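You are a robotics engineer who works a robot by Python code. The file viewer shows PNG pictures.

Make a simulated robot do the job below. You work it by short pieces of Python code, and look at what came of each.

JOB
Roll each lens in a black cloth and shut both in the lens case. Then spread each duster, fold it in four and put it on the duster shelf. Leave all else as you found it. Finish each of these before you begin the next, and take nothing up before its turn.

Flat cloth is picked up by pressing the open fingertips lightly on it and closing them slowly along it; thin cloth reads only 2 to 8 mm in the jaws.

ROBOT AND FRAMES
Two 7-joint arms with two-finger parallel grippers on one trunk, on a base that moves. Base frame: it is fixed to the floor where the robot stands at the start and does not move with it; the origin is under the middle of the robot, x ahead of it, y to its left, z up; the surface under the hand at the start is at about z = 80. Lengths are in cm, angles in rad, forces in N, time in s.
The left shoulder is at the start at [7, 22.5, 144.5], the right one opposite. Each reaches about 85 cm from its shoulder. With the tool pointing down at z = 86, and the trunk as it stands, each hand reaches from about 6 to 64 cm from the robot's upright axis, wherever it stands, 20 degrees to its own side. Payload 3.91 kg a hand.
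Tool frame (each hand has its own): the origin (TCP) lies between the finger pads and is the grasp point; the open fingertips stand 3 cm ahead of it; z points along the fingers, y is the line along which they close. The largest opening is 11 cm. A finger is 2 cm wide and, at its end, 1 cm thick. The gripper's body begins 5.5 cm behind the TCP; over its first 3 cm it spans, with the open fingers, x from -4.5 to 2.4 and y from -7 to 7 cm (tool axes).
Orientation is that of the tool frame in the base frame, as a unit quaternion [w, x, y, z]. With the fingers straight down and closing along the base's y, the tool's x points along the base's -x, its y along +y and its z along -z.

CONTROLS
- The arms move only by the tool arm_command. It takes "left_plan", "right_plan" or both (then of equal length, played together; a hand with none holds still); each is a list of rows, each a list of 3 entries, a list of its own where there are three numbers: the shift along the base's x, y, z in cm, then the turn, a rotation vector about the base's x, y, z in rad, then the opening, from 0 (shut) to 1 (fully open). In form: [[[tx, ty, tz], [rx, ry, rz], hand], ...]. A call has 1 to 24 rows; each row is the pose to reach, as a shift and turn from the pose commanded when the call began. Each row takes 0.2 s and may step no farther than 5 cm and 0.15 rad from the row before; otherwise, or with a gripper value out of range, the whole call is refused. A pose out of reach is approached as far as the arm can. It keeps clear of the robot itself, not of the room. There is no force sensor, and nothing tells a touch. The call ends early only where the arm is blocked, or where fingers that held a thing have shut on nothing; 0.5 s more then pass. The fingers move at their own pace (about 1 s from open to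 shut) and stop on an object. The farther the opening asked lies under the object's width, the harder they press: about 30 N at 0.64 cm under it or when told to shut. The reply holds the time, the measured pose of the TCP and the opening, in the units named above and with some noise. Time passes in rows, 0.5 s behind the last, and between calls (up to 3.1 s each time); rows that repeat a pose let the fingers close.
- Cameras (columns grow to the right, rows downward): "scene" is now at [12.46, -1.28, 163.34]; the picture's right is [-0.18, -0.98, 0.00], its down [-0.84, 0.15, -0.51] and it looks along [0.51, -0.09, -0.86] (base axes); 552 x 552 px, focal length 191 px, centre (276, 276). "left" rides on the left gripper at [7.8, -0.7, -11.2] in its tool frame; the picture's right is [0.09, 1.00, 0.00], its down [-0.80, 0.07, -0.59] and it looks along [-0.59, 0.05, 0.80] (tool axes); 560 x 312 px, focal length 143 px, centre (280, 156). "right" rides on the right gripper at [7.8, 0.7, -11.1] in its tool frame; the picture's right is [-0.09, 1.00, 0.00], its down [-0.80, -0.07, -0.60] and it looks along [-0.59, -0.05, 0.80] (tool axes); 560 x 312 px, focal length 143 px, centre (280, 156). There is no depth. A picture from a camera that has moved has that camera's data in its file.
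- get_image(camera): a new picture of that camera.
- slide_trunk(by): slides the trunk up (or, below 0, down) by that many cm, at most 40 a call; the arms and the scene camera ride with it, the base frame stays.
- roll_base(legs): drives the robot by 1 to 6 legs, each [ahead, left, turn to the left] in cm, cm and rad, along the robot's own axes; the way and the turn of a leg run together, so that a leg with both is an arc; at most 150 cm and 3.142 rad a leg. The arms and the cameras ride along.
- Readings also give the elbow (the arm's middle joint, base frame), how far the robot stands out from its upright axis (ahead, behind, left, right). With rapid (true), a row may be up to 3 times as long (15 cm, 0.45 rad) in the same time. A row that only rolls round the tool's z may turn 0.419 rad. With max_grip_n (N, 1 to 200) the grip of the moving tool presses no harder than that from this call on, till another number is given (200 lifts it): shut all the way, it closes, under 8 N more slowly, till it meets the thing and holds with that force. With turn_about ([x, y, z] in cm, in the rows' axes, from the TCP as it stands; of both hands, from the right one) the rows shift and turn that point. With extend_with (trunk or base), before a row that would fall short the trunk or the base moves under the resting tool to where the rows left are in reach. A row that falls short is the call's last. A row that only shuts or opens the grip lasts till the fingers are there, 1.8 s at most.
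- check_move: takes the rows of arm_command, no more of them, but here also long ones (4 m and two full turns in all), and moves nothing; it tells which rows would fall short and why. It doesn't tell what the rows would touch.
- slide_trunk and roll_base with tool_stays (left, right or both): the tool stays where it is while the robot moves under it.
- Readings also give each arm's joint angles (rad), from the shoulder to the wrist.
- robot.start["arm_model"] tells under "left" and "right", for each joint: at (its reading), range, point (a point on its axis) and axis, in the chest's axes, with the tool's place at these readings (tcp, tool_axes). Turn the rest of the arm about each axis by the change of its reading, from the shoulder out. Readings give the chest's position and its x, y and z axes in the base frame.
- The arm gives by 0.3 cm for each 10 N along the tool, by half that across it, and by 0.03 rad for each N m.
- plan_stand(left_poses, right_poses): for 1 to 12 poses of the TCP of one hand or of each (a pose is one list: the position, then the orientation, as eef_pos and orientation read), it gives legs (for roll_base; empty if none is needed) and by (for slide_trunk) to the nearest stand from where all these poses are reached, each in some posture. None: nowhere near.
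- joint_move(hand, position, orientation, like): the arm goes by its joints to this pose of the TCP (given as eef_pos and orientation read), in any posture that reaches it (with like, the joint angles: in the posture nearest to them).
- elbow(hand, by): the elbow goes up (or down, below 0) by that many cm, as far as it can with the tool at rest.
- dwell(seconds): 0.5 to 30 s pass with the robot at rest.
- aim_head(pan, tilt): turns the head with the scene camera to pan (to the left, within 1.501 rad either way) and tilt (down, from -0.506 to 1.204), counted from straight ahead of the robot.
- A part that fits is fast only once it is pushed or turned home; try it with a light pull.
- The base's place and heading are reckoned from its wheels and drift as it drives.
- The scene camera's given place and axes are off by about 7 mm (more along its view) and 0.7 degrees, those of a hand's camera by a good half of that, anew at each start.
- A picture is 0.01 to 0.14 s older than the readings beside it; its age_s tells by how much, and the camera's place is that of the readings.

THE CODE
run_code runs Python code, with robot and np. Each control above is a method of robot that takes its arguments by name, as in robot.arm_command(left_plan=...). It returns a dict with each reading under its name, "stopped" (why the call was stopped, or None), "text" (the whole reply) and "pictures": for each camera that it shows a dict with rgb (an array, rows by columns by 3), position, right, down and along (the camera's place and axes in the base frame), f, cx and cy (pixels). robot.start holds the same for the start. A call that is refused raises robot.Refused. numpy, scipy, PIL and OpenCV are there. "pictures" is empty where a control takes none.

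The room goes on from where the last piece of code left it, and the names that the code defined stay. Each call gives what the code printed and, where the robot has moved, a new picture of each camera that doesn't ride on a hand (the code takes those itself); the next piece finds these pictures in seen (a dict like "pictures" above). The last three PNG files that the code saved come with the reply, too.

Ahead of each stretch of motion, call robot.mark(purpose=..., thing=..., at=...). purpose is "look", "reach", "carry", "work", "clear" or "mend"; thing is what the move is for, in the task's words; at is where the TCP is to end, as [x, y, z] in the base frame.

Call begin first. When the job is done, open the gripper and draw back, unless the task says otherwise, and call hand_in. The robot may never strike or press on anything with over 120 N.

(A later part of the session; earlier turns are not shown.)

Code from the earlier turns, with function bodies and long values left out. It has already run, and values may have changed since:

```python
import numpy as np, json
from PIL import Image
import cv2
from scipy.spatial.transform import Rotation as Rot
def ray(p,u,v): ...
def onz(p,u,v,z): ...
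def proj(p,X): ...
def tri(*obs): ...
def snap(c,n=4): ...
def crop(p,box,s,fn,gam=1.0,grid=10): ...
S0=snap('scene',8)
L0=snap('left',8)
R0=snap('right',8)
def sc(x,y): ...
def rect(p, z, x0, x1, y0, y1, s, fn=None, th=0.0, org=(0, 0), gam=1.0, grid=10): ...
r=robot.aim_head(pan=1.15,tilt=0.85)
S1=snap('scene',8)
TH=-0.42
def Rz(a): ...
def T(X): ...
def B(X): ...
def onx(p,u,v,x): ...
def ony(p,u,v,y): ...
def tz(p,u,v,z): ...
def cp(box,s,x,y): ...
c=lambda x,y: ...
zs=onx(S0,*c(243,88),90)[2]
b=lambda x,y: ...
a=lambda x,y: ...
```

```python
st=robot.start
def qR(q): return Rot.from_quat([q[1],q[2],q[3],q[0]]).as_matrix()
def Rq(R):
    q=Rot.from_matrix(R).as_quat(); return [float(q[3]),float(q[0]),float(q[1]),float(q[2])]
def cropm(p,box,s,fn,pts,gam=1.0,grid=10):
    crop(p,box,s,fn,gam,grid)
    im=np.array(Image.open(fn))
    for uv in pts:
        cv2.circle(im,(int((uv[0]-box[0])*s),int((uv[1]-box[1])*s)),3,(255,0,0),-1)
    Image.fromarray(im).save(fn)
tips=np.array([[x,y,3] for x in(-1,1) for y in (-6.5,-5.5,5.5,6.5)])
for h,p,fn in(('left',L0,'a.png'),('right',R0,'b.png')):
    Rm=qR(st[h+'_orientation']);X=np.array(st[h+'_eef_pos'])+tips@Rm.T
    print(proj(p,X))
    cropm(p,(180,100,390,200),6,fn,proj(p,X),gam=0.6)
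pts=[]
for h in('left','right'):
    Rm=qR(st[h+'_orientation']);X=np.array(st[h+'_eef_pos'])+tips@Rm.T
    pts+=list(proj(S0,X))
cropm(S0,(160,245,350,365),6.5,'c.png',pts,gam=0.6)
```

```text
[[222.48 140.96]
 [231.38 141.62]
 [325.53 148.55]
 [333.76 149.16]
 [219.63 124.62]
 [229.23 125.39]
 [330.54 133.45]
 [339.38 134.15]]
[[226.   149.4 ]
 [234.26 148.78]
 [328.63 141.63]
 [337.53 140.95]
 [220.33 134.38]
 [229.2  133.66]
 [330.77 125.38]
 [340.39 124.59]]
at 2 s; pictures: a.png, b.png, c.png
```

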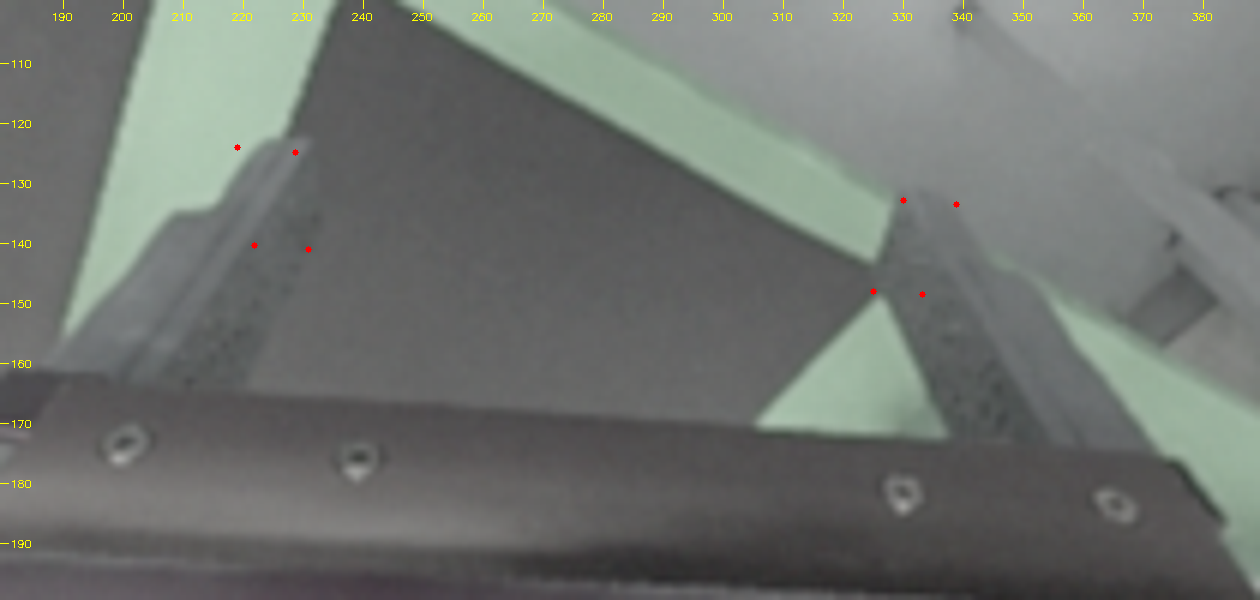

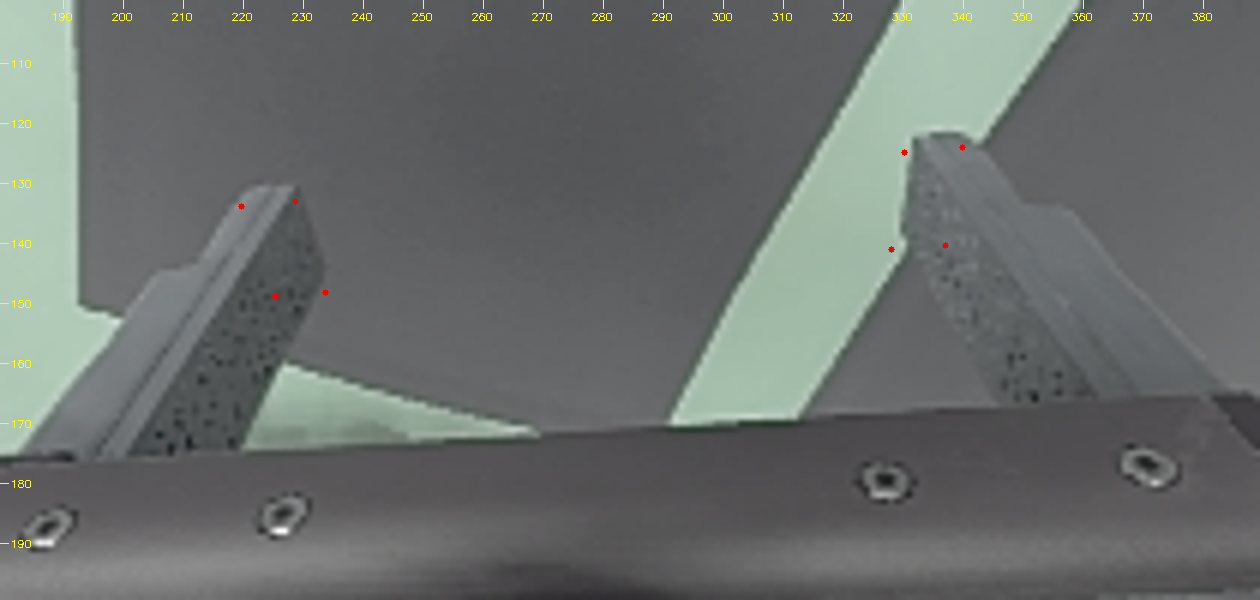

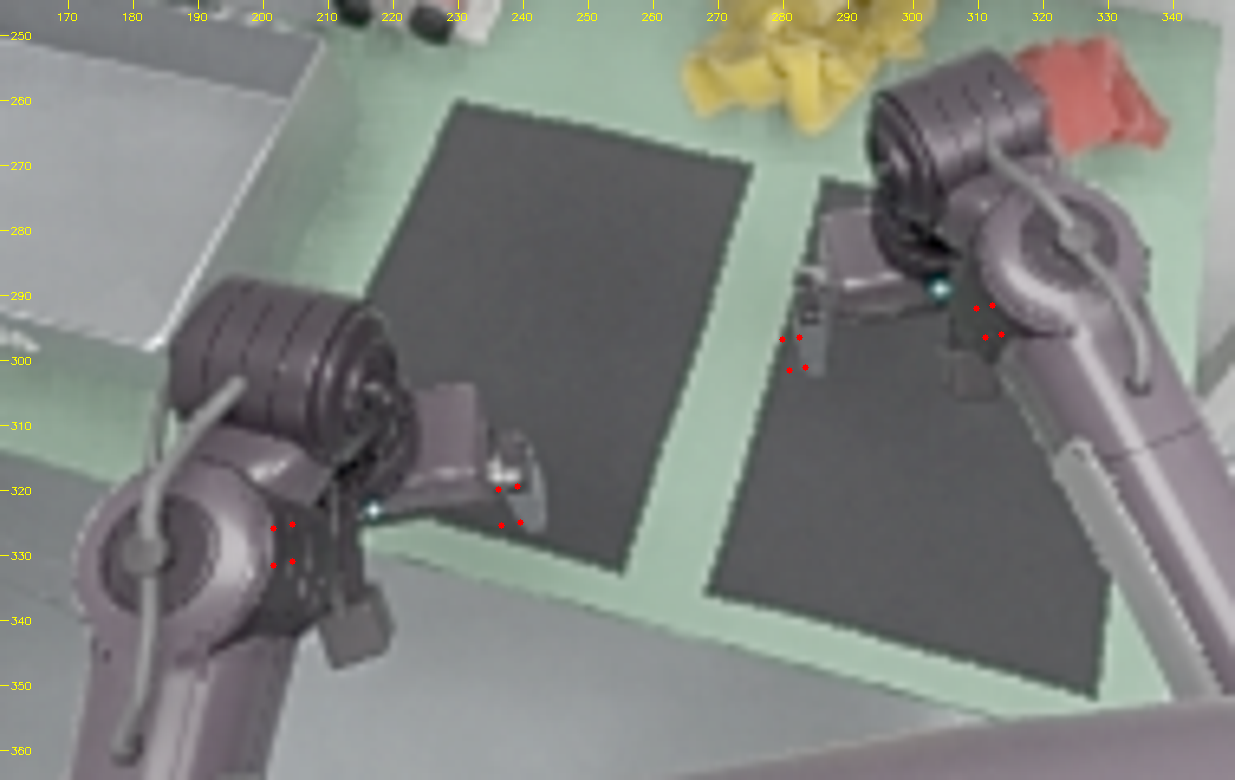

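```python
from scipy.optimize import least_squares
def sub(p,u,v,w=3):
    g=cv2.cvtColor(p['rgb'],cv2.COLOR_RGB2GRAY).astype(np.float32)
    c=np.array([[[u-.5,v-.5]]],np.float32)
    cv2.cornerSubPix(g,c,(w,w),(-1,-1),(3,50,0.001))
    return tuple(c[0,0]+.5)
for p,n in((S0,'scene'),(S1,'scene'),(L0,'left'),(R0,'right')): p['cam']=n
CAL={k:np.zeros(6) for k in('scene','left','right')}
def fix(p,cal=None):
    cal=CAL[p['cam']] if cal is None else cal
    raw=p.get('raw') or {k:np.array(p[k],float) for k in('position','right','down','along')}
    M=np.stack([raw['right'],raw['down'],raw['along']],1)
    q=dict(p);q['raw']=raw
    q['position']=raw['position']+M@cal[:3]
    M2=M@Rot.from_rotvec(cal[3:]).as_matrix()
    q['right'],q['down'],q['along']=M2.T
    return q
cs=lambda x,y:cp((160,245),6.5,x,y); cl=lambda x,y:cp((180,100),6,x,y); bb=lambda x,y:cp((420,330),7,x,y)
OBS={ # name: (on table?, obs)
'c2nl':(1,[(S0,*sub(S0,*cs(705,593))),(L0,*sub(L0,211.5,80.5)),(R0,*sub(R0,369.5,31.5))]),
'c1nr':(1,[(S0,*sub(S0,*cs(624,576))),(L0,*sub(L0,238,95)),(R0,*sub(R0,397,46))]),
'c1nl':(1,[(R0,*sub(R0,498,102)),(L0,326.9,144.5)]),
'c2fr':(1,[(L0,*sub(L0,82.5,147)),(R0,*sub(R0,193,150.5))]),
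'c1fl':(1,[(S0,*sub(S0,*cs(457,99))),(S1,*sub(S1,*a(649,972)))]),
'c1fr':(1,[(S0,*sub(S0,*cs(754,164))),(S1,*sub(S1,*bb(178,594)))]),
'c2fl':(1,[(S0,*sub(S0,*cs(821,176))),(S1,*sub(S1,*bb(250,737)))]),
'rimFL':(0,[(S0,*b(457,480)),(S1,*a(96,397)),(L0,858/2,457/2)]),
'rimFR':(0,[(S0,*b(737,554)),(S1,*a(203,800))]),
'rimBR':(0,[(S0,*b(840,365)),(S1,*a(624,800))]),
'lidL':(0,[(S0,*b(481,84)),(S1,*a(709,96))]),
'lidR':(0,[(S0,*b(795,136)),(S1,*a(1090,523))]),
'tabL':(0,[(S0,*b(585,73)),(S1,*a(872,192))]),
'tabR':(0,[(S0,*b(657,83)),(S1,*a(963,285))]),
'shelfFLb':(0,[(S0,*cp((240,160),8,121,428)),(S1,*bb(708,205))]),
'shelfFLt':(0,[(S0,*cp((240,160),8,113,357)),(S1,*bb(826,162))]),
'seam':(1,[(S0,*cp((240,160),8,80,568)),(S1,*bb(360,152))]),
'pinkFR':(0,[(S0,*sub(S0,*b(501,657))),(L0,*sub(L0,438.5,164.5)),(S1,*sub(S1,306,285.5))]),
}
def toolpt(r,h,x): return np.array(r[h+'_eef_pos'])+qR(r[h+'_orientation'])@np.array(x,float)
KN=[(L0,toolpt(st,'left',[1,-5.5,3]),cl(311,137)),(L0,toolpt(st,'left',[1,5.5,3]),cl(899,188)),(L0,toolpt(st,'left',[-1,5.5,3]),cl(871,281)),
    (R0,toolpt(st,'right',[1,-5.5,3]),cl(299,185)),(R0,toolpt(st,'right',[1,5.5,3]),cl(913,133)),(R0,toolpt(st,'right',[-1,-5.5,3]),cl(327,277)),(R0,toolpt(st,'right',[-1,5.5,3]),cl(900,232)),
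    (S0,toolpt(st,'left',[1,-6.0,3]),cs(535,531)),(S0,toolpt(st,'right',[1,6.0,3]),cs(816,376))]
def bundle():
    names=list(OBS); X0=[tri(*[(fix(p),u,v) for p,u,v in OBS[n][1]])[0] for n in names]
    def res(x,det=False):
        cal={'scene':x[:6],'left':x[6:12],'right':x[12:18]};zt=x[18];Xs=x[19:].reshape(-1,3);r=[];D={}
        for k in cal:
            s=1 if k=='scene' else .6
            r+=list(cal[k][:3]/(np.array([.4,.4,.7])*s))+list(cal[k][3:]/(0.009*s))
        for n,X in zip(names,Xs):
            D[n]=[]
            for p,u,v in OBS[n][1]:
                e=proj(fix(p,cal[p['cam']]),X)-[u,v];r+=list(e/0.45);D[n].append(e)
            if OBS[n][0]: r.append((X[2]-zt-0.1)/0.08)
        D['kn']=[]
        for p,X,uv in KN:
            e=proj(fix(p,cal[p['cam']]),X)-uv;r+=list(e/0.8);D['kn'].append(e)
        return D if det else np.array(r)
    s=least_squares(res,np.r_[np.zeros(18),80,np.ravel(X0)],loss='soft_l1')
    C=np.linalg.inv(s.jac.T@s.jac)
    x=s.x;CAL.update({'scene':x[:6],'left':x[6:12],'right':x[12:18]})
    print('zt',x[18],'+-',C[18,18]**.5)
    for k in CAL: print(k,CAL[k][:3],np.degrees(CAL[k][3:]))
    D=res(x,True)
    for n,X in zip(names,x[19:].reshape(-1,3)): print(n,T(X),np.round(np.ravel(D[n]),1))
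    print(np.round(D['kn'],1).tolist())
    return x[18]
ZT=bundle()
```

```text
zt 79.46255375544159 +- 0.2542657412328764
scene [-0.28 -0.15 -0.79] [ 0.19 -0.53  0.7 ]
left [-0.04  0.28 -0.57] [-0.16 -0.22  0.05]
right [0.19 0.26 0.24] [-0.05 -0.87 -0.36]
c2nl [30.38 13.32 79.57] [ 0.1  0.1  0.   0.  -0.  -0. ]
c1nr [30.37 18.82 79.53] [ 0.2 -0.  -0.2 -0.2  0.3  0.2]
c1nl [31.   44.23 79.6 ] [-0.3 -0.6  0.4  0.6]
c2fr [ 64.13 -13.8   79.56] [-0.1 -0.   0.1  0. ]
c1fl [65.11 44.03 79.56] [-0.1  0.1  0.1  0. ]
c1fr [64.47 17.96 79.56] [ 0.1 -0.4 -0.2  0.1]
c2fl [64.52 12.32 79.56] [-0.   0.1  0.1 -0. ]
rimFL [36.45 87.76 89.12] [-0.1  0.  -0.   0.1 -0.1  0. ]
rimFR [34.39 49.67 92.39] [-0.1 -0.1 -0.1  0.1]
rimBR [60.85 50.33 90.72] [ 0.1  0.2  0.1 -0.1]
lidL [ 69.45  85.91 117.19] [ 0.  0.  0. -0.]
lidR [ 69.54  50.38 116.57] [-0.1 -0.2 -0.1  0.2]
tabL [ 69.33  71.35 120.31] [ 0.   0.2  0.1 -0.2]
tabR [ 69.4   63.47 120.25] [ 0.1  0.3  0.1 -0.2]
shelfFLb [ 65.81  26.06 114.35] [ 0.1  0.2  0.1 -0.1]
shelfFLt [ 66.16  26.15 118.26] [-0.1 -0.2 -0.1  0.1]
seam [88.69 40.15 79.56] [-0.  -0.4 -0.1  0.1]
pinkFR [20.67 78.21 79.48] [-0.2 -0.2  0.  -0.1 -0.   0.5]
[[0.2, 0.8], [-0.1, -0.0], [-0.2, -0.8], [-0.6, -0.2], [0.3, 0.2], [-0.1, -0.1], [0.2, 0.5], [-0.1, -0.3], [-0.1, -0.4]]
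at 2 s; pictures: none, as the robot has not moved
```

```python
S0,S1,L0,R0=[fix(p) for p in(S0,S1,L0,R0)]
_proj=proj
def rect(p,z,x0,x1,y0,y1,s,fn=None,gam=1.0,grid=10,pts=()):
    H=int((x1-x0)*s);W=int((y1-y0)*s)
    xx=x1-(np.arange(H)+.5)/s; yy=y1-(np.arange(W)+.5)/s
    X,Y=np.meshgrid(xx,yy,indexing='ij')
    Pw=B(np.stack([X,Y,np.full_like(X,z)],-1))
    uv=(proj(p,Pw.reshape(-1,3)).reshape(H,W,2)-.5).astype(np.float32)
    w=((Pw-p['position'])@p['along']); uv[w<=0]=-100
    a=((p['rgb']/255.)**gam*255).astype(np.uint8)
    im=cv2.remap(a,uv[...,0],uv[...,1],cv2.INTER_CUBIC)
    if grid:
        ov=im.copy()
        gx=np.arange(np.ceil(x0/grid)*grid,x1+.01,grid);gy=np.arange(np.ceil(y0/grid)*grid,y1+.01,grid)
        for x in gx: Yp=int((x1-x)*s); cv2.line(ov,(0,Yp),(W,Yp),(0,255,255),1)
        for y in gy: Xp=int((y1-y)*s); cv2.line(ov,(Xp,0),(Xp,H),(0,255,255),1)
        im=cv2.addWeighted(ov,0.3,im,0.7,0)
        for x in gx: cv2.putText(im,'%g'%x,(2,int((x1-x)*s)-2),0,0.45,(255,255,255),1)
        for y in gy: cv2.putText(im,'%g'%y,(int((y1-y)*s)+2,12),0,0.45,(255,255,255),1)
    for q in pts: cv2.circle(im,(int((y1-q[1])*s),int((x1-q[0])*s)),3,(255,0,255),-1)
    if fn: Image.fromarray(im).save(fn)
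    return im
e1=tz(S0,*b(167,488),ZT);e2=tz(S0,*cs(1000,719),ZT);e3=tz(S0,*cp((240,160),8,862,712),ZT);e4=tz(S0,*b(470,186),ZT)
print(e1,e2,e3,e4,np.arctan2(e1[0]-e2[0],e1[1]-e2[1]),np.arctan2(e4[0]-e3[0],e4[1]-e3[1]))
TH=-0.42-np.arctan2(e1[0]-e2[0],e1[1]-e2[1]);print(TH)
rect(S0,ZT,20,95,-25,95,10,'a.png',grid=5)
rect(S1,ZT+3.2,60,92,38,66,30,'b.png',grid=2)
rect(S0,ZT+3.2,60,92,38,66,30,'c.png',grid=2)
for n in OBS: print(n,T(tri(*[(fix(p),u,v) for p,u,v in OBS[n][1]])[0]))
print('case bottom',tz(S1,*a(160,872),ZT),tz(S1,*a(545,874),ZT))
for z in (89.5,90.5):print(z,tz(S1,*a(203,800),z),tz(S1,*a(624,800),z),tz(S1,*a(96,397),z),tz(S1,*a(428,397),z))
```

```text
[ 29.99 134.86  79.46] [27.22 -6.99 79.46] [ 87.48 -17.97  79.46] [ 90.21 134.67  79.46] 0.019489061800327032 0.017921680395359896
-0.43948906180032704
c2nl [30.13 13.92 79.59]
c1nr [29.99 19.46 79.43]
c1nl [30.13 44.65 79.71]
c2fr [ 64.43 -12.58  79.52]
c1fl [64.84 45.67 78.68]
c1fr [62.89 18.98 81.28]
c2fl [64.55 13.6  79.18]
rimFL [34.76 88.53 89.09]
rimFR [33.41 50.33 92.4 ]
rimBR [59.85 51.49 90.76]
lidL [ 67.76  87.25 117.2 ]
lidR [ 68.54  51.75 116.55]
tabL [ 67.92  72.65 120.33]
tabR [ 68.13  64.76 120.29]
shelfFLb [ 65.24  27.32 114.42]
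shelfFLt [ 65.65  27.44 118.23]
seam [87.09 41.55 80.32]
pinkFR [19.15 78.83 79.33]
case bottom [34.38 51.99 79.46] [60.37 52.02 79.46]
89.5 [34.61 51.98 89.5 ] [60.71 52.12 89.5 ] [34.6  88.15 89.5 ] [61.06 88.09 89.5 ]
90.5 [34.21 51.43 90.5 ] [59.97 51.57 90.5 ] [34.21 87.13 90.5 ] [60.32 87.06 90.5 ]
at 2 s; pictures: a.png, b.png, c.png
```

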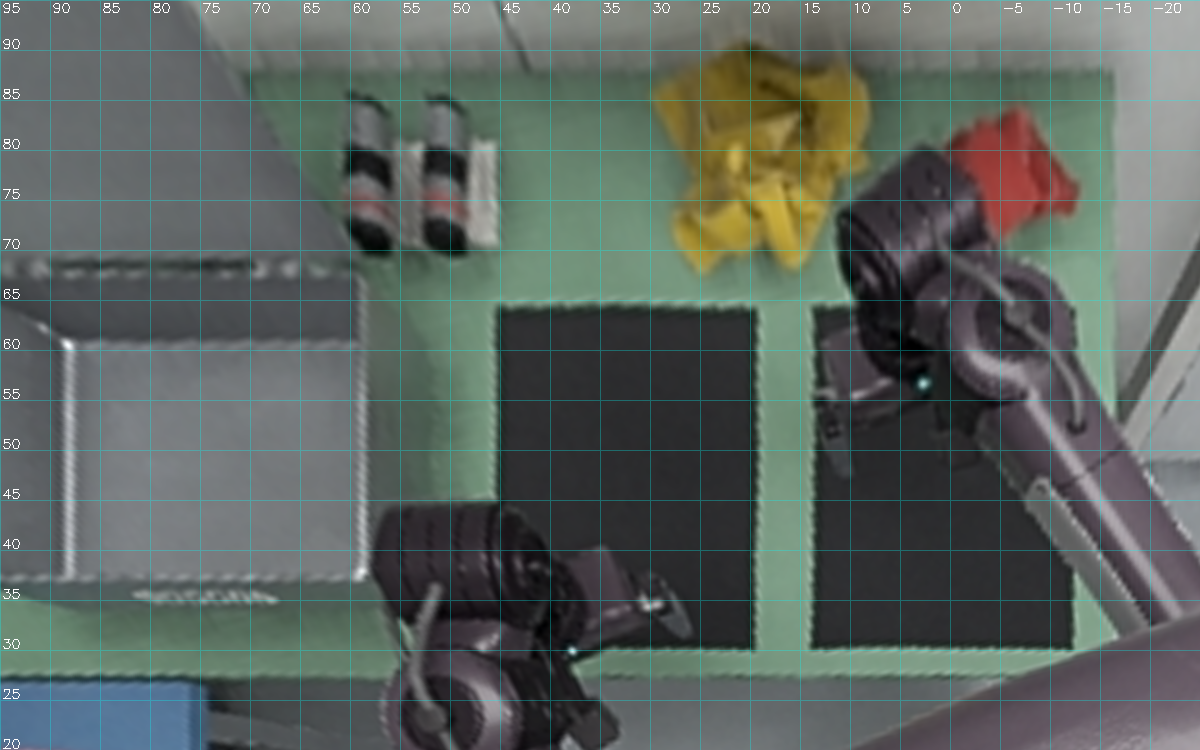

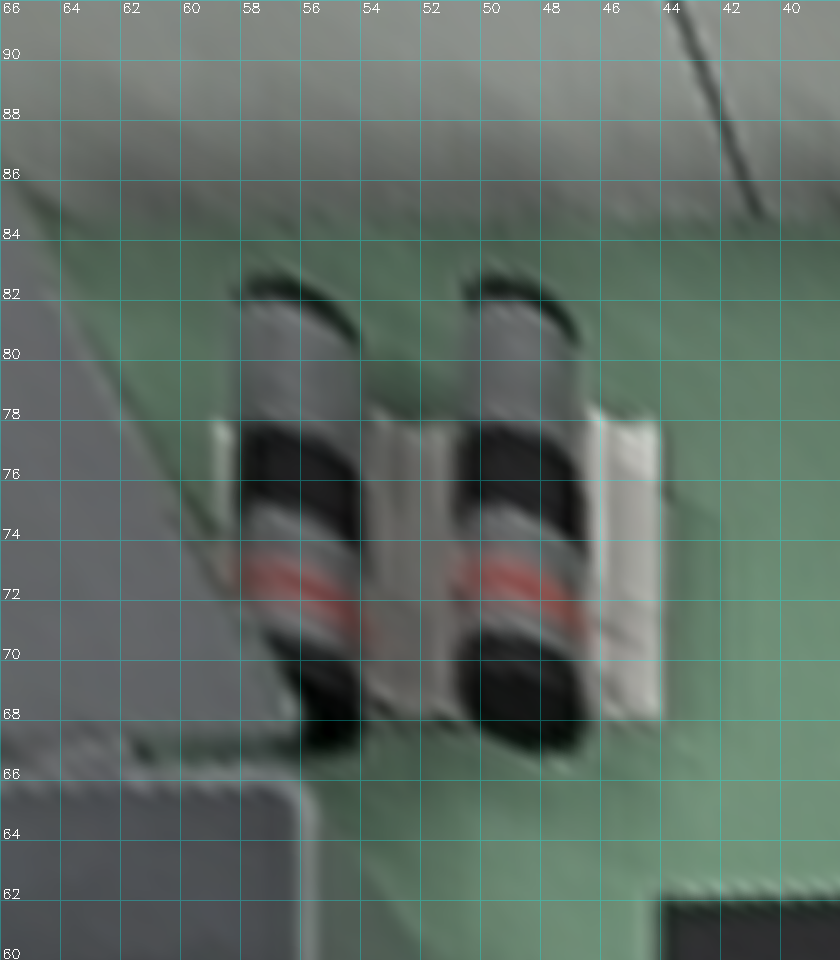

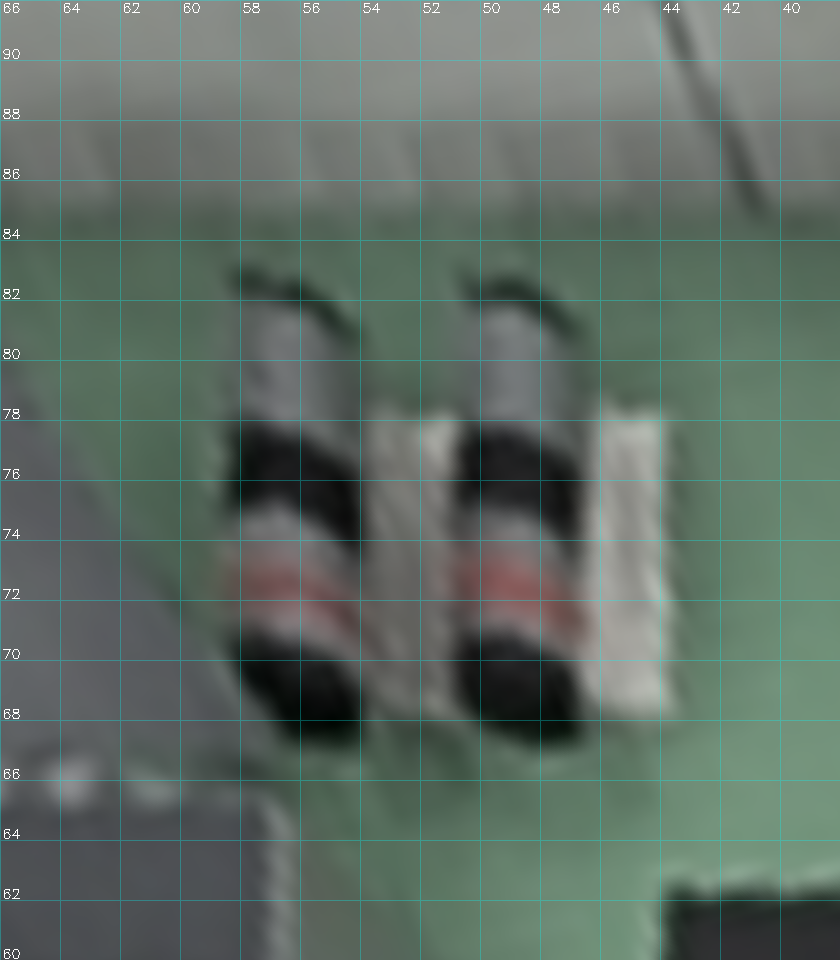

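```python
AM=robot.start['arm_model']
def rod(a,t):
    K=np.array([[0,-a[2],a[1]],[a[2],0,-a[0]],[-a[1],a[0],0]]);return np.eye(3)+np.sin(t)*K+(1-np.cos(t))*K@K
ARM={h:dict(at=np.array(m['at']),rg=np.array(m['range']),pt=np.array(m['point']),ax=np.array([np.array(a)/np.linalg.norm(a) for a in m['axis']]),tcp=np.array(m['tcp']),R=np.array(m['tool_axes']).T) for h,m in AM.items()}
def fk(h,q):
    m=ARM[h];R=np.eye(3);t=np.zeros(3);P=[];A=[]
    for i in range(7):
        P.append(R@m['pt'][i]+t);A.append(R@m['ax'][i])
        Ri=rod(m['ax'][i],q[i]-m['at'][i]);ti=m['pt'][i]-Ri@m['pt'][i]
        t=R@ti+t;R=R@Ri
    return R@m['tcp']+t,R@m['R'],np.array(P),np.array(A)
def ik(h,p,Rt,q0,it=60,qref=None,mg=0.05):
    q=np.array(q0,float);rg=ARM[h]['rg']
    for k in range(it):
        x,R,P,A=fk(h,q)
        e=np.r_[(p-x)/20,Rot.from_matrix(Rt@R.T).as_rotvec()]
        J=np.vstack([np.cross(A,x-P).T/20,A.T])
        W=np.ones(7)
        for rep in range(2):
            Jw=J*W;Jp=Jw.T@np.linalg.inv(Jw@Jw.T+2e-3*np.eye(6));dq=Jp@e
            if qref is not None and k<it-12: dq=dq+W*((np.eye(7)-Jp@Jw)@(0.15*(qref-q)))
            bad=((q+dq<rg[:,0]+mg)&(dq<0))|((q+dq>rg[:,1]-mg)&(dq>0))
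            if not bad.any():break
            W[bad]=0.05
        n=np.abs(dq).max()
        if n>0.3:dq*=0.3/n
        q=np.clip(q+dq,rg[:,0]+mg,rg[:,1]-mg)
        if qref is None and np.linalg.norm(e)<1e-4:break
    x,R,P,A=fk(h,q)
    return q,np.linalg.norm(p-x),np.linalg.norm(Rot.from_matrix(Rt@R.T).as_rotvec())
R0d=np.diag([-1.,1,-1])
def ori(yaw=0,pitch=0,lean=0):
    # table frame; yaw about z; pitch>0: fingers point away from robot (+x); lean>0: fingers point to the left (+y)
    return Rot.from_euler('x',lean,degrees=True).as_matrix()@Rot.from_euler('y',-pitch,degrees=True).as_matrix()@Rz(np.radians(yaw))@R0d
def tryp(h,stand,p,Rt,q0=None):
    x,y,hd,zs=stand;Rc=Rz(hd);c=np.array([x,y,zs])
    q,ep,er=ik(h,Rc.T@(np.array(p,float)-c),Rc.T@Rt,ARM[h]['at'] if q0 is None else q0,qref=ARM[h]['at'])
    P=fk(h,q)[2]@Rc.T+c
    return q,ep,er,P
for stand in[(9,35,.44,130),(9,35,.44,122),(10,36,.3,125)]:
    print('stand',stand)
    for n,h,p,Rt in [('l1','right',(75,48.7,85),ori(0,5,5)),('l2','right',(76,56.3,85),ori(0,0,15))]+[('c%d %d'%(y,pt),'right',(54,y,84),ori(90,pt)) for y in(32.4,.7) for pt in(-35,0,55)]+[('case','right',(53,70,85),ori(90,0,10)),('case','right',(42,70,95),ori(90,0,10))]:
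        q,ep,er,P=tryp(h,stand,p,Rt);print(n,q,'%.1f %.2f'%(ep,er),'elb',P[3],'j5',P[4],'j6',P[5])
```

```text
stand (9, 35, 0.44, 130)
l1 [ 0.71 -0.09 -0.04  0.77  0.04 -1.37  0.49] 0.0 0.00 elb [ 42.53  29.02 108.81] j5 [ 66.76  43.52 104.49] j6 [ 73.35  47.05 103.86]
l2 [ 1.08 -0.14  0.18  0.13 -0.02 -1.06  0.48] 0.7 0.02 elb [ 47.58  32.62 117.86] j5 [ 69.23  47.   106.01] j6 [ 75.09  50.89 103.39]
c32 -35 [ 0.15 -0.14  0.22  1.46  0.   -1.96 -1.28] 3.4 0.22 elb [ 28.98  23.53 100.9 ] j5 [56.64 30.49 99.22] j6 [63.93 32.22 99.29]
c32 0 [-0.13 -0.11  0.16  1.84 -0.61 -1.73 -0.7 ] 0.0 0.00 elb [ 21.64  19.44 100.18] j5 [ 49.2   26.75 101.84] j6 [ 54.   32.4 103. ]
c32 55 [ 1.22  0.67 -2.35  1.95 -0.25 -1.54  1.14] 0.0 0.00 elb [ 52.4   11.29 120.31] j5 [ 42.13  29.26 100.61] j6 [38.44 32.41 94.9 ]
c0 -35 [-0.01  0.23  0.7   1.43  0.   -1.96 -1.89] 3.2 0.20 elb [ 29.35  10.79 101.1 ] j5 [56.76  2.93 99.27] j6 [63.99  0.95 99.31]
c0 0 [ 0.08 -0.14  1.22  1.8  -0.79 -1.74 -1.57] 0.0 0.00 elb [ 26.44  20.86 100.21] j5 [ 46.61   0.69 101.71] j6 [ 54.    0.7 103. ]
c0 55 [-0.87  1.46 -0.68  1.85  1.03 -0.49 -0.1 ] 0.0 0.00 elb [ 34.96 -10.43 125.83] j5 [32.79 -2.78 98.4 ] j6 [38.44  0.71 94.9 ]
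case [ 0.68 -0.35 -0.45  0.71 -0.47 -1.29 -0.1 ] 0.0 0.00 elb [ 37.03  35.65 109.53] j5 [ 52.28  59.29 104.54] j6 [ 53.    66.71 103.71]
case [ 0.37 -0.35 -0.74  1.34  0.21 -1.69 -0.52] 2.3 0.04 elb [ 29.97  32.83 104.73] j5 [ 38.77  59.38 110.53] j6 [ 42.49  65.58 112.52]
stand (9, 35, 0.44, 122)
l1 [ 0.7  -0.09 -0.06  1.01  0.06 -1.6   0.48] 0.0 0.00 elb [ 42.37  28.93 100.62] j5 [ 66.76  43.64 102.79] j6 [ 73.35  47.05 103.86]
l2 [ 0.95 -0.19  0.15  0.59  0.01 -1.41  0.49] 0.0 0.00 elb [ 45.05  33.17 106.51] j5 [ 69.47  47.71 103.63] j6 [ 76.01  51.38 103.35]
c32 -35 [ 0.12 -0.19  0.22  1.73 -0.   -1.96 -1.21] 5.9 0.45 elb [27.34 24.58 92.94] j5 [54.92 30.41 97.59] j6 [62.08 31.82 99.31]
c32 0 [-0.09 -0.18  0.15  2.04 -0.44 -1.96 -0.88] 0.0 0.00 elb [21.87 21.72 92.39] j5 [ 48.63  27.98 100.19] j6 [ 54.   32.4 103. ]
c32 55 [ 0.7   0.86 -1.44  2.12 -1.3  -1.7   1.51] 0.0 0.00 elb [ 46.33   4.11 106.09] j5 [ 43.5   31.96 100.41] j6 [38.44 32.41 94.9 ]
c0 -35 [-0.04  0.13  0.75  1.81 -0.   -1.96 -1.87] 4.8 0.50 elb [27.18 12.83 92.44] j5 [53.84  4.99 99.04] j6 [ 60.73   3.04 101.27]
c0 0 [ 0.11 -0.15  1.15  2.01 -0.45 -1.96 -1.86] 0.0 0.00 elb [27.39 21.6  92.37] j5 [ 47.34   2.7  100.18] j6 [ 54.    0.7 103. ]
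c0 55 [-0.57  1.8  -1.13  2.1   1.19 -0.58 -0.01] 0.0 0.00 elb [ 40.29  -7.9  125.77] j5 [33.27 -3.41 98.44] j6 [38.44  0.71 94.9 ]
case [ 0.81 -0.35 -0.38  0.75 -1.05 -1.39  0.44] 0.0 0.00 elb [ 39.48  36.67 104.27] j5 [ 56.12  59.89 103.85] j6 [ 53.    66.71 103.71]
case [ 0.62 -0.35 -0.94  1.34  0.93 -1.96 -1.01] 2.2 0.04 elb [ 35.    35.47 100.28] j5 [ 36.95  62.53 109.21] j6 [ 42.8   65.63 112.73]
stand (10, 36, 0.3, 125)
l1 [ 0.78 -0.19 -0.14  0.78  0.05 -1.46  0.49] 0.0 0.00 elb [ 42.3   28.82 105.53] j5 [ 66.74  43.51 103.8 ] j6 [ 73.35  47.05 103.86]
l2 [ 1.18 -0.27  0.13  0.09 -0.03 -1.12  0.51] 0.6 0.02 elb [ 47.04  32.03 115.76] j5 [ 69.26  46.84 105.62] j6 [ 75.2   50.88 103.47]
c32 -35 [ 0.17 -0.18  0.08  1.55 -0.   -1.96 -1.24] 5.1 0.35 elb [28.28 23.63 96.3 ] j5 [55.98 30.32 98.31] j6 [63.23 31.96 99.34]
c32 0 [-0.07 -0.16  0.03  1.91 -0.55 -1.88 -0.79] 0.0 0.00 elb [21.63 20.96 95.33] j5 [ 48.93  27.35 100.75] j6 [ 54.   32.4 103. ]
c32 55 [ 1.22  0.68 -2.15  2.06 -0.54 -1.55  1.17] 0.0 0.00 elb [ 49.74   6.34 115.65] j5 [ 42.26  29.46 100.64] j6 [38.44 32.41 94.9 ]
c0 -35 [ 0.05  0.2   0.56  1.57 -0.   -1.96 -1.84] 4.9 0.36 elb [28.18 10.78 95.96] j5 [55.68  3.41 98.31] j6 [62.86  1.57 99.44]
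c0 0 [ 0.1  -0.16  1.01  1.91 -0.6  -1.88 -1.7 ] 0.0 0.00 elb [26.2  20.58 95.41] j5 [ 46.91   1.64 100.71] j6 [ 54.    0.7 103. ]
c0 55 [-1.04  0.44  0.46  2.08 -0.06 -0.26 -0.83] 0.0 0.00 elb [  5.85  -2.98 109.86] j5 [31.68 -0.58 97.9 ] j6 [38.44  0.7  94.9 ]
case [ 0.95 -0.35 -0.8   0.55 -1.1  -0.98  0.63] 3.6 0.05 elb [ 41.94  34.56 110.21] j5 [ 57.77  57.96 105.99] j6 [ 54.42  63.8  102.69]
case [ 0.42 -0.35 -0.93  1.38  0.46 -1.8  -0.7 ] 6.6 0.10 elb [ 31.32  31.44 100.3 ] j5 [ 38.56  58.09 107.56] j6 [ 43.3   63.29 110.17]
at 2 s; pictures: none, as the robot has not moved
```

```python
for z in (10,25,40): print(z,[onz(L0,u/2,v/2,z)[:2] for u,v in[(404,0),(440,47),(480,82),(530,87),(582,66),(618,0)]])
print('leg R foot',tz(L0,438/2,73/2,0),'leg foot',tz(L0,682/2,205/2,0),'door',tz(S0,352,315,0),tz(S0,450,336,0))
print('leg R top',ony(L0,250/2,18/2,tz(L0,438/2,73/2,0)[1]))
crop(L0,(100,0,400,130),4,'a.png',gam=0.7,grid=20)
crop(S1,(405,305,465,350),20,'b.png',grid=5)
for stand,zh in[((9,12,-.12,124),142),((9,14,-.1,122),138)]:
    print('stand',stand)
    for n,h,p,Rt,zs in [('l1','left',(75,48.7,84.5),ori(0,5,8),stand[3]),('l2','left',(75,55.6,84.5),ori(0,0,18),stand[3]),('c2','left',(54,.7,84),ori(-90,10),stand[3]),('c2','left',(48,.7,84),ori(-90,0),zh)]+[('c%d %d'%(y,pt),h,(x,y,84),ori(yw,pt),zh) for y,h,yw in((32.4,'left',-90),(.7,'right',90)) for x,pt in((63,10),(54,-25),(50,-35),(50,55))]+[('case','left',(53,70,85),ori(-90,0,0),zh-6),('case','left',(42,70,97),ori(-90,0,0),zh-6)]:
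        q,ep,er,P=tryp(h,stand[:3]+(zs,),p,Rt);print(n,q,'%.1f %.2f'%(ep,er),'elb',P[3],'j5',P[4],'j6',P[5])
```

```text
10 [array([ 10.43, -26.72]), array([ 18.37, -19.29]), array([24.76, -9.36]), array([24.68,  4.58]), array([18.98, 18.57]), array([ 5.98, 25.8 ])]
25 [array([ 12.84, -20.85]), array([ 19.62, -14.51]), array([25.07, -6.03]), array([25.  ,  5.86]), array([20.14, 17.8 ]), array([ 9.05, 23.97])]
40 [array([ 15.26, -14.98]), array([20.87, -9.73]), array([25.38, -2.71]), array([25.33,  7.14]), array([21.3 , 17.03]), array([12.11, 22.14])]
leg R foot [ 31.48 -11.76   0.  ] leg foot [23.28 80.02  0.  ] door [ 84.26 -44.18   0.  ] [  85.91 -123.95    0.  ]
leg R top [ 30.16 -11.76  65.01]
stand (9, 12, -0.12, 124)
l1 [ 0.64  0.3   0.19  0.97 -0.26 -1.54  0.05] 0.0 0.00 elb [ 37.93  40.56 102.34] j5 [ 65.86  46.51 102.86] j6 [ 73.34  46.07 103.24]
l2 [ 0.75  0.44 -0.01  0.76 -0.21 -1.5   0.04] 0.0 0.00 elb [ 39.68  43.84 105.54] j5 [ 67.52  49.81 103.19] j6 [ 75.    49.73 102.57]
c2 [ 0.3  -0.16 -0.57  1.47 -0.63 -1.71 -0.24] 0.0 0.00 elb [27.97 26.42 96.46] j5 [ 49.18   7.93 101.4 ] j6 [ 50.7    0.7  102.71]
c2 [ 0.29 -0.11 -0.75  1.03 -0.43 -1.29 -0.29] 0.0 0.00 elb [ 27.63  27.6  114.06] j5 [ 45.97   7.63 105.06] j6 [ 48.    0.7 103. ]
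c32 10 [ 0.27  0.35 -0.28  1.11 -0.68 -1.   -0.6 ] 0.0 0.00 elb [ 28.81  42.17 115.21] j5 [ 55.49  37.63 106.07] j6 [ 59.7   32.4  102.71]
c32 -25 [ 0.34  0.05  0.24  0.88 -0.77 -1.69 -0.91] 0.0 0.00 elb [ 30.39  34.14 114.5 ] j5 [ 56.34  37.   102.89] j6 [ 62.03  32.4  101.22]
c32 -35 [ 0.32  0.01  0.31  0.87 -0.71 -1.85 -0.98] 0.0 0.00 elb [ 29.51  32.99 114.13] j5 [ 54.81  36.43 101.32] j6 [60.9  32.4  99.57]
c32 55 [-0.28  0.61 -0.8   1.51  0.68 -0.29 -0.85] 0.0 0.00 elb [ 14.6   50.11 117.22] j5 [27.62 33.8  97.72] j6 [34.43 32.4  94.9 ]
c0 10 [ 0.53 -0.01 -0.61  0.76 -0.42 -1.02 -0.74] 0.0 0.00 elb [ 29.68 -11.76 117.06] j5 [ 54.79  -4.01 105.86] j6 [ 59.7    0.7  102.71]
c0 -25 [ 0.63 -0.2  -0.19  0.42 -0.38 -1.51 -1.04] 0.0 0.00 elb [ 32.55  -7.27 119.57] j5 [ 56.38  -3.08 104.39] j6 [ 62.03   0.7  101.22]
c0 -35 [ 0.62 -0.21 -0.12  0.39 -0.36 -1.64 -1.07] 0.0 0.00 elb [ 32.16  -6.88 119.3 ] j5 [ 55.22  -2.86 102.93] j6 [60.9   0.7  99.57]
c0 55 [ 0.05  0.36 -1.2   1.33  0.73 -0.4  -0.94] 0.0 0.00 elb [ 14.14 -20.2  113.39] j5 [27.41 -1.01 96.91] j6 [34.44  0.7  94.9 ]
case [ 0.25  0.8   0.36  0.67 -1.18 -0.92 -1.02] 0.0 0.00 elb [ 27.81  54.52 116.7 ] j5 [ 47.9   73.12 108.54] j6 [ 53.  70. 104.]
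case [ 0.31  0.18  1.39  1.58 -0.86 -1.94 -2.01] 0.0 0.00 elb [ 28.54  39.8  108.45] j5 [ 35.66  67.04 113.29] j6 [ 41.99  70.   116.  ]
stand (9, 14, -0.1, 122)
l1 [ 0.66  0.26  0.15  1.02 -0.25 -1.6   0.07] 0.0 0.00 elb [ 37.83  41.86 100.38] j5 [ 65.91  46.72 102.43] j6 [ 73.34  46.07 103.24]
l2 [ 0.75  0.4  -0.03  0.83 -0.22 -1.57  0.06] 0.0 0.00 elb [ 39.36  45.34 103.3 ] j5 [ 67.51  50.16 102.72] j6 [ 75.    49.73 102.57]
c2 [ 0.35 -0.23 -0.6   1.43 -0.62 -1.75 -0.23] 0.0 0.00 elb [28.54 26.7  95.4 ] j5 [ 49.27   7.9  101.14] j6 [ 50.7    0.7  102.71]
c2 [ 0.3  -0.17 -0.73  1.09 -0.48 -1.4  -0.25] 0.0 0.00 elb [ 27.27  28.39 110.42] j5 [ 46.16   7.87 104.25] j6 [ 48.    0.7 103. ]
c32 10 [ 0.26  0.3  -0.22  1.23 -0.77 -1.15 -0.55] 0.0 0.00 elb [ 28.06  43.1  110.71] j5 [ 55.65  38.23 105.15] j6 [ 59.7   32.4  102.71]
c32 -25 [ 0.31 -0.05  0.28  1.06 -0.74 -1.85 -0.94] 0.0 0.00 elb [ 28.72  33.56 110.07] j5 [ 55.88  36.68 101.78] j6 [ 62.03  32.4  101.22]
c32 -35 [ 0.21 -0.02  0.06  1.14 -0.02 -1.96 -1.5 ] 0.2 0.01 elb [ 26.18  34.33 109.16] j5 [ 53.56  32.88 101.13] j6 [60.87 32.4  99.53]
c32 55 [-0.32  0.61 -0.77  1.68  0.69 -0.37 -0.97] 0.0 0.00 elb [ 13.05  52.4  113.48] j5 [27.42 33.96 97.06] j6 [34.43 32.4  94.9 ]
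c0 10 [ 0.46  0.07 -0.5   1.   -0.56 -1.16 -0.68] 0.0 0.00 elb [ 28.17 -11.75 111.98] j5 [ 54.93  -4.63 104.95] j6 [ 59.7    0.7  102.71]
c0 -25 [ 0.5  -0.16 -0.06  0.75 -0.61 -1.73 -0.9 ] 0.0 0.00 elb [ 29.75  -5.79 113.01] j5 [ 56.28  -3.91 102.59] j6 [ 62.03   0.7  101.22]
c0 -35 [ 0.46 -0.19  0.03  0.75 -0.59 -1.88 -0.93] 0.0 0.00 elb [ 28.81  -4.82 112.56] j5 [ 54.88  -3.56 100.95] j6 [60.9   0.7  99.56]
c0 55 [-0.04  0.46 -1.07  1.55  0.7  -0.45 -1.05] 0.0 0.00 elb [ 12.06 -20.71 110.34] j5 [27.28 -0.92 96.47] j6 [34.43  0.7  94.9 ]
case [ 0.23  0.81  0.35  0.85 -1.41 -0.94 -0.75] 0.0 0.00 elb [ 26.55  57.15 112.8 ] j5 [ 48.87  74.43 108.43] j6 [ 53.  70. 104.]
case [ 0.1   0.18  1.05  1.79  0.   -1.96 -2.53] 0.4 0.03 elb [ 22.48  42.26 103.04] j5 [ 37.93  64.22 112.79] j6 [ 41.88  69.83 115.84]
at 2 s; pictures: a.png, b.png
```

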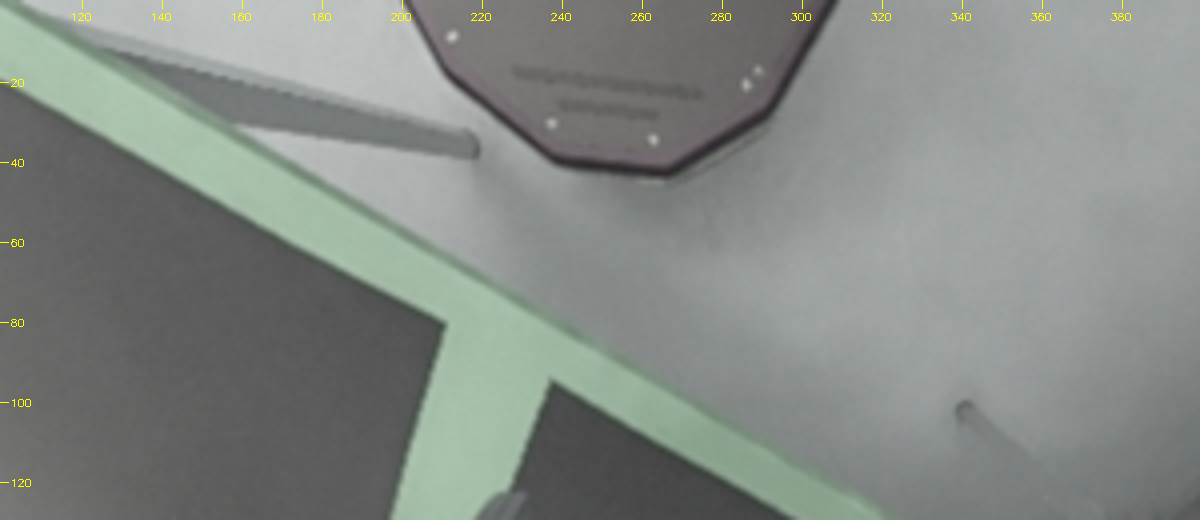

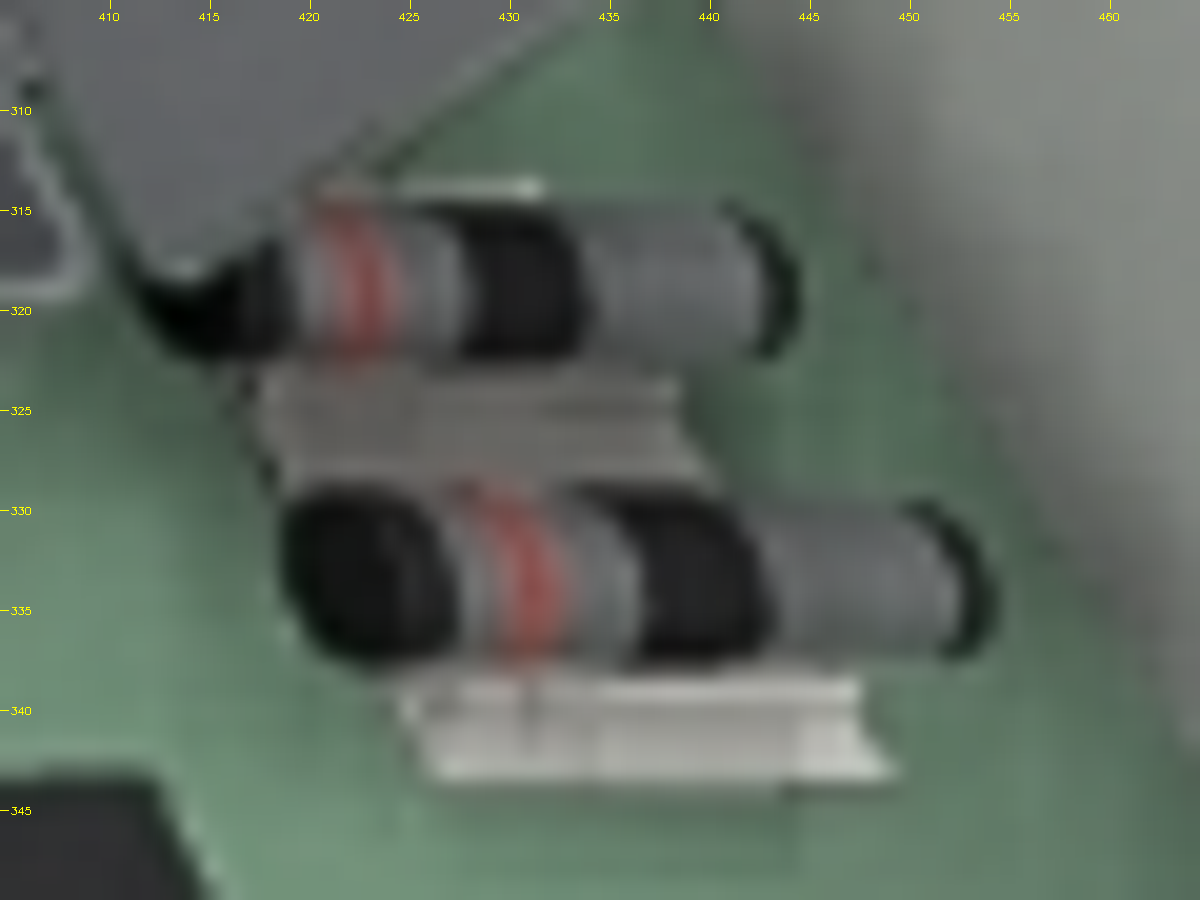

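```python
for stand,zl,zh in[((9.5,14,-.08),122,140),((9.5,14,-.08),122,130)]:
    print('stand',stand,zh)
    L=[('l2','left',(75,55.6,84.5),ori(0,0,18),zl)]
    for yc in(32.4,.7):
        for x,pt in((32,0),(46,-15)):
            L+=[('c%d L'%yc,'left',(x,yc+7.5,83),ori(-90,pt),zh),('c%d R'%yc,'right',(x,yc-7.5,83),ori(90,pt),zh)]
    L+=[('tuck1','left',(43.5,32.4,84),ori(-90,-35),zh),('tuck2','right',(43.5,.7,84),ori(90,-35),zh),('end1','left',(60,32.4,86),ori(-90,0),zh),('end2','left',(58,.7,84),ori(-90,0),zh),('end2','right',(60,.7,86),ori(90,0),zh)]
    for n,h,p,Rt,zs in L:
        q,ep,er,P=tryp(h,stand[:3]+(zs,),p,Rt);print(n,q,'%.1f %.2f'%(ep,er),'elb',P[3],'j5',P[4],'j6',P[5])
```

```text
stand (9.5, 14, -0.08) 140
l2 [ 0.75  0.39 -0.04  0.84 -0.22 -1.57  0.06] 0.0 0.00 elb [ 39.34  45.47 103.19] j5 [ 67.51  50.19 102.7 ] j6 [ 75.    49.73 102.57]
c32 L [-0.64  0.66 -0.13  1.9  -0.79 -0.95 -0.27] 0.0 0.00 elb [  6.77  54.95 119.64] j5 [ 30.35  45.78 106.36] j6 [ 32.   39.9 102. ]
c32 R [ 0.08 -0.02 -1.17  1.35 -0.37 -1.39 -0.12] 0.0 0.00 elb [ 17.76  -6.73 110.24] j5 [ 31.08  17.59 103.39] j6 [ 32.    24.91 102.  ]
c32 L [-0.03 -0.    0.38  1.39 -0.99 -1.65 -0.87] 0.0 0.00 elb [ 18.99  36.47 109.99] j5 [ 45.22  44.71 102.24] j6 [ 50.92  39.9  101.35]
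c32 R [ 0.43 -0.35 -0.63  0.64 -0.66 -1.35 -0.3 ] 1.7 0.02 elb [ 28.37   1.39 115.52] j5 [ 49.09  16.52 102.98] j6 [ 50.83  23.48 100.77]
c0 L [-0.03  0.19 -1.01  1.58 -0.45 -1.38 -0.03] 0.0 0.00 elb [ 18.66  39.99 110.25] j5 [ 31.81  15.57 103.43] j6 [ 32.    8.2 102. ]
c0 R [-0.42  0.51 -0.34  1.85 -0.78 -1.16 -0.38] 0.0 0.00 elb [  4.24 -22.15 114.98] j5 [ 29.46 -13.17 105.03] j6 [ 32.   -6.8 102. ]
c0 L [ 0.19 -0.19 -0.39  1.06 -0.63 -1.53 -0.43] 0.0 0.00 elb [ 24.69  28.81 111.6 ] j5 [ 47.97  15.02 102.43] j6 [ 50.92   8.2  101.35]
c0 R [ 0.06 -0.02  0.05  1.3  -0.87 -1.64 -0.82] 0.0 0.00 elb [ 18.26  -8.72 110.22] j5 [ 45.5  -11.91 102.25] j6 [ 50.92  -6.8  101.35]
tuck1 [ 0.03 -0.11  0.2   1.3  -0.45 -1.96 -1.19] 0.0 0.00 elb [ 20.58  32.77 110.24] j5 [ 47.5   35.01 100.95] j6 [54.4  32.4  99.57]
tuck2 [ 0.18 -0.2   0.05  1.07 -0.66 -1.94 -0.89] 0.0 0.00 elb [ 21.99  -3.6  111.45] j5 [ 48.38  -3.68 100.51] j6 [54.4   0.7  99.56]
end1 [ 0.25  0.15 -0.03  1.19 -0.9  -1.38 -0.61] 0.0 0.00 elb [ 27.76  39.56 111.84] j5 [ 55.79  38.44 106.46] j6 [ 60.   32.4 105. ]
end2 [ 0.64 -0.35 -0.6   0.46 -0.29 -1.16 -0.55] 0.0 0.00 elb [ 34.91  23.11 118.75] j5 [ 54.41   6.57 106.  ] j6 [ 58.    0.7 103. ]
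end2 [ 0.4   0.01 -0.32  1.02 -0.68 -1.36 -0.69] 0.0 0.00 elb [ 27.94  -9.77 113.22] j5 [ 55.3   -4.92 106.59] j6 [ 60.    0.7 105. ]
stand (9.5, 14, -0.08) 130
l2 [ 0.75  0.39 -0.04  0.84 -0.22 -1.57  0.06] 0.0 0.00 elb [ 39.34  45.47 103.19] j5 [ 67.51  50.19 102.7 ] j6 [ 75.    49.73 102.57]
c32 L [-0.63 -0.35  0.57  2.23 -1.1  -1.48 -1.05] 0.0 0.00 elb [  1.89  27.85 105.93] j5 [ 25.51  43.6  102.71] j6 [ 32.   39.9 102. ]
c32 R [-0.04 -0.06 -1.02  1.65 -0.55 -1.69 -0.08] 0.0 0.00 elb [ 14.51  -5.54 100.16] j5 [ 31.39  17.48 101.1 ] j6 [ 32.    24.91 102.  ]
c32 L [-0.08 -0.18  0.43  1.79 -0.6  -1.96 -1.32] 0.0 0.00 elb [ 16.97  31.47 100.31] j5 [ 43.67  41.62 100.37] j6 [ 50.91  39.9  101.35]
c32 R [ 0.21 -0.35 -0.73  1.17  0.24 -1.77 -1.09] 1.2 0.02 elb [ 22.65   1.99 103.28] j5 [ 44.09  20.74 101.06] j6 [ 50.77  24.13 100.8 ]
c0 L [-0.2   0.1  -0.8   1.87 -0.66 -1.69 -0.03] 0.0 0.00 elb [ 13.61  37.68 100.33] j5 [ 31.78  15.65 101.09] j6 [ 32.    8.2 102. ]
c0 R [-0.64 -0.04  0.09  2.19 -0.89 -1.54 -0.85] 0.0 0.00 elb [ -1.66  -6.64 104.7 ] j5 [ 26.34 -11.71 102.21] j6 [ 32.   -6.8 102. ]
c0 L [ 0.06 -0.32 -0.27  1.42 -0.65 -1.88 -0.5 ] 0.0 0.00 elb [ 20.79  25.68 101.9 ] j5 [ 47.    14.47 100.04] j6 [ 50.92   8.2  101.35]
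c0 R [-0.03 -0.16  0.09  1.68 -0.55 -1.96 -1.18] 0.0 0.00 elb [ 15.85  -4.43 100.34] j5 [ 43.97  -9.43 100.31] j6 [ 50.92  -6.8  101.35]
tuck1 [-0.11 -0.05  0.02  1.72 -0.   -1.96 -1.49] 3.6 0.26 elb [ 16.7   34.58 100.02] j5 [45.21 32.94 99.18] j6 [52.7  32.52 99.48]
tuck2 [ 0.03 -0.12 -0.23  1.54 -0.   -1.96 -1.38] 3.7 0.24 elb [ 17.61  -5.1  100.39] j5 [45.79 -0.62 99.16] j6 [53.2   0.5  99.35]
end1 [ 0.21 -0.1   0.24  1.53 -0.8  -1.78 -0.92] 0.0 0.00 elb [ 26.01  32.6  101.25] j5 [ 54.18  36.87 103.43] j6 [ 60.   32.4 105. ]
end2 [ 0.51 -0.3  -0.51  0.95 -0.52 -1.53 -0.39] 0.0 0.00 elb [ 32.66  25.02 106.16] j5 [ 55.14   7.64 103.27] j6 [ 58.    0.7 103. ]
end2 [ 0.33 -0.14 -0.08  1.34 -0.75 -1.73 -0.78] 0.0 0.00 elb [ 26.24  -5.58 102.62] j5 [ 54.76  -4.54 103.85] j6 [ 60.    0.7 105. ]
at 2 s; pictures: none, as the robot has not moved
```

```python
ORG=np.zeros(3)
def T(X): return (np.asarray(X,float)-ORG)@Rz(TH)
def B(X): return np.asarray(X,float)@Rz(TH).T+ORG
def Td(d): return np.asarray(d,float)@Rz(TH)
def onx(p,u,v,x):
    o,d=ray(p,u,v);o=T(o);d=Td(d);return o+d*(x-o[0])/d[0]
def ony(p,u,v,y):
    o,d=ray(p,u,v);o=T(o);d=Td(d);return o+d*(y-o[1])/d[1]
LAST=r
def legto(x,y,hd):
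    rx,ry,rh=LAST['robot x, y, heading']
    d=(B([x,y,0])-[rx,ry,0])@Rz(rh);t=TH+hd-rh
    V=np.eye(2) if abs(t)<1e-4 else np.array([[np.sin(t)/t,-(1-np.cos(t))/t],[(1-np.cos(t))/t,np.sin(t)/t]])
    a_=np.linalg.solve(V,d[:2]);return [float(a_[0]),float(a_[1]),float(t)]
def shot(c,n=4):
    p=snap(c,n);p['cam']=c;return fix(p)
def show(r):
    for h in('left','right'):
        Rm=Rz(TH).T@qR(r[h+'_orientation'])
        print(h,T(r[h+'_eef_pos']),'z',Rm[:,2],'x',Rm[:,0],'w',r[h+'_width'],'q',np.array(r[h+'_joint angles']),'elb',T(r[h+'_elbow']))
    x,y,hd=r['robot x, y, heading'];print('t',r['time_s'],'base',T([x,y,0])[:2],round(hd-TH,3),'chest z',r['chest position'][2],'stopped',r['stopped'])
leg=legto(10,16,0);print(leg)
robot.mark(purpose='reach',thing='lens',at=B([44.8,30,100.5]).tolist())
LAST=robot.roll_base(legs=[leg]);show(LAST)
LAST=robot.aim_head(pan=0.1,tilt=1.15)
S2=shot('scene',8);L2=shot('left');R2=shot('right')
rect(S2,ZT,20,95,-25,95,10,'a.png',grid=5)
rect(L2,ZT,20,75,-20,70,12,'b.png',grid=5)
rect(R2,ZT,20,75,-20,70,12,'c.png',grid=5)
```

```text
[13.188562744879418, 13.468317984016982, -0.43648906180032704]
left [ 44.94  30.18 100.49] z [-0. -0. -1.] x [-1. -0.  0.] w 11.01 q [-0.3   0.03 -0.22  2.05 -0.19 -1.75  0.41] elb [ 10.07  38.99 115.3 ]
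right [51.96  1.14 98.5 ] z [-0. -0. -1.] x [-1. -0.  0.] w 11.01 q [-0.09  0.   -0.19  1.8  -0.09 -1.72  0.28] elb [ 16.53  -6.26 114.4 ]
t 4.2 base [10.56 15.86] 0.002 chest z 144.48 stopped None
at 6 s; pictures: scene, a.png, b.png, c.png
```

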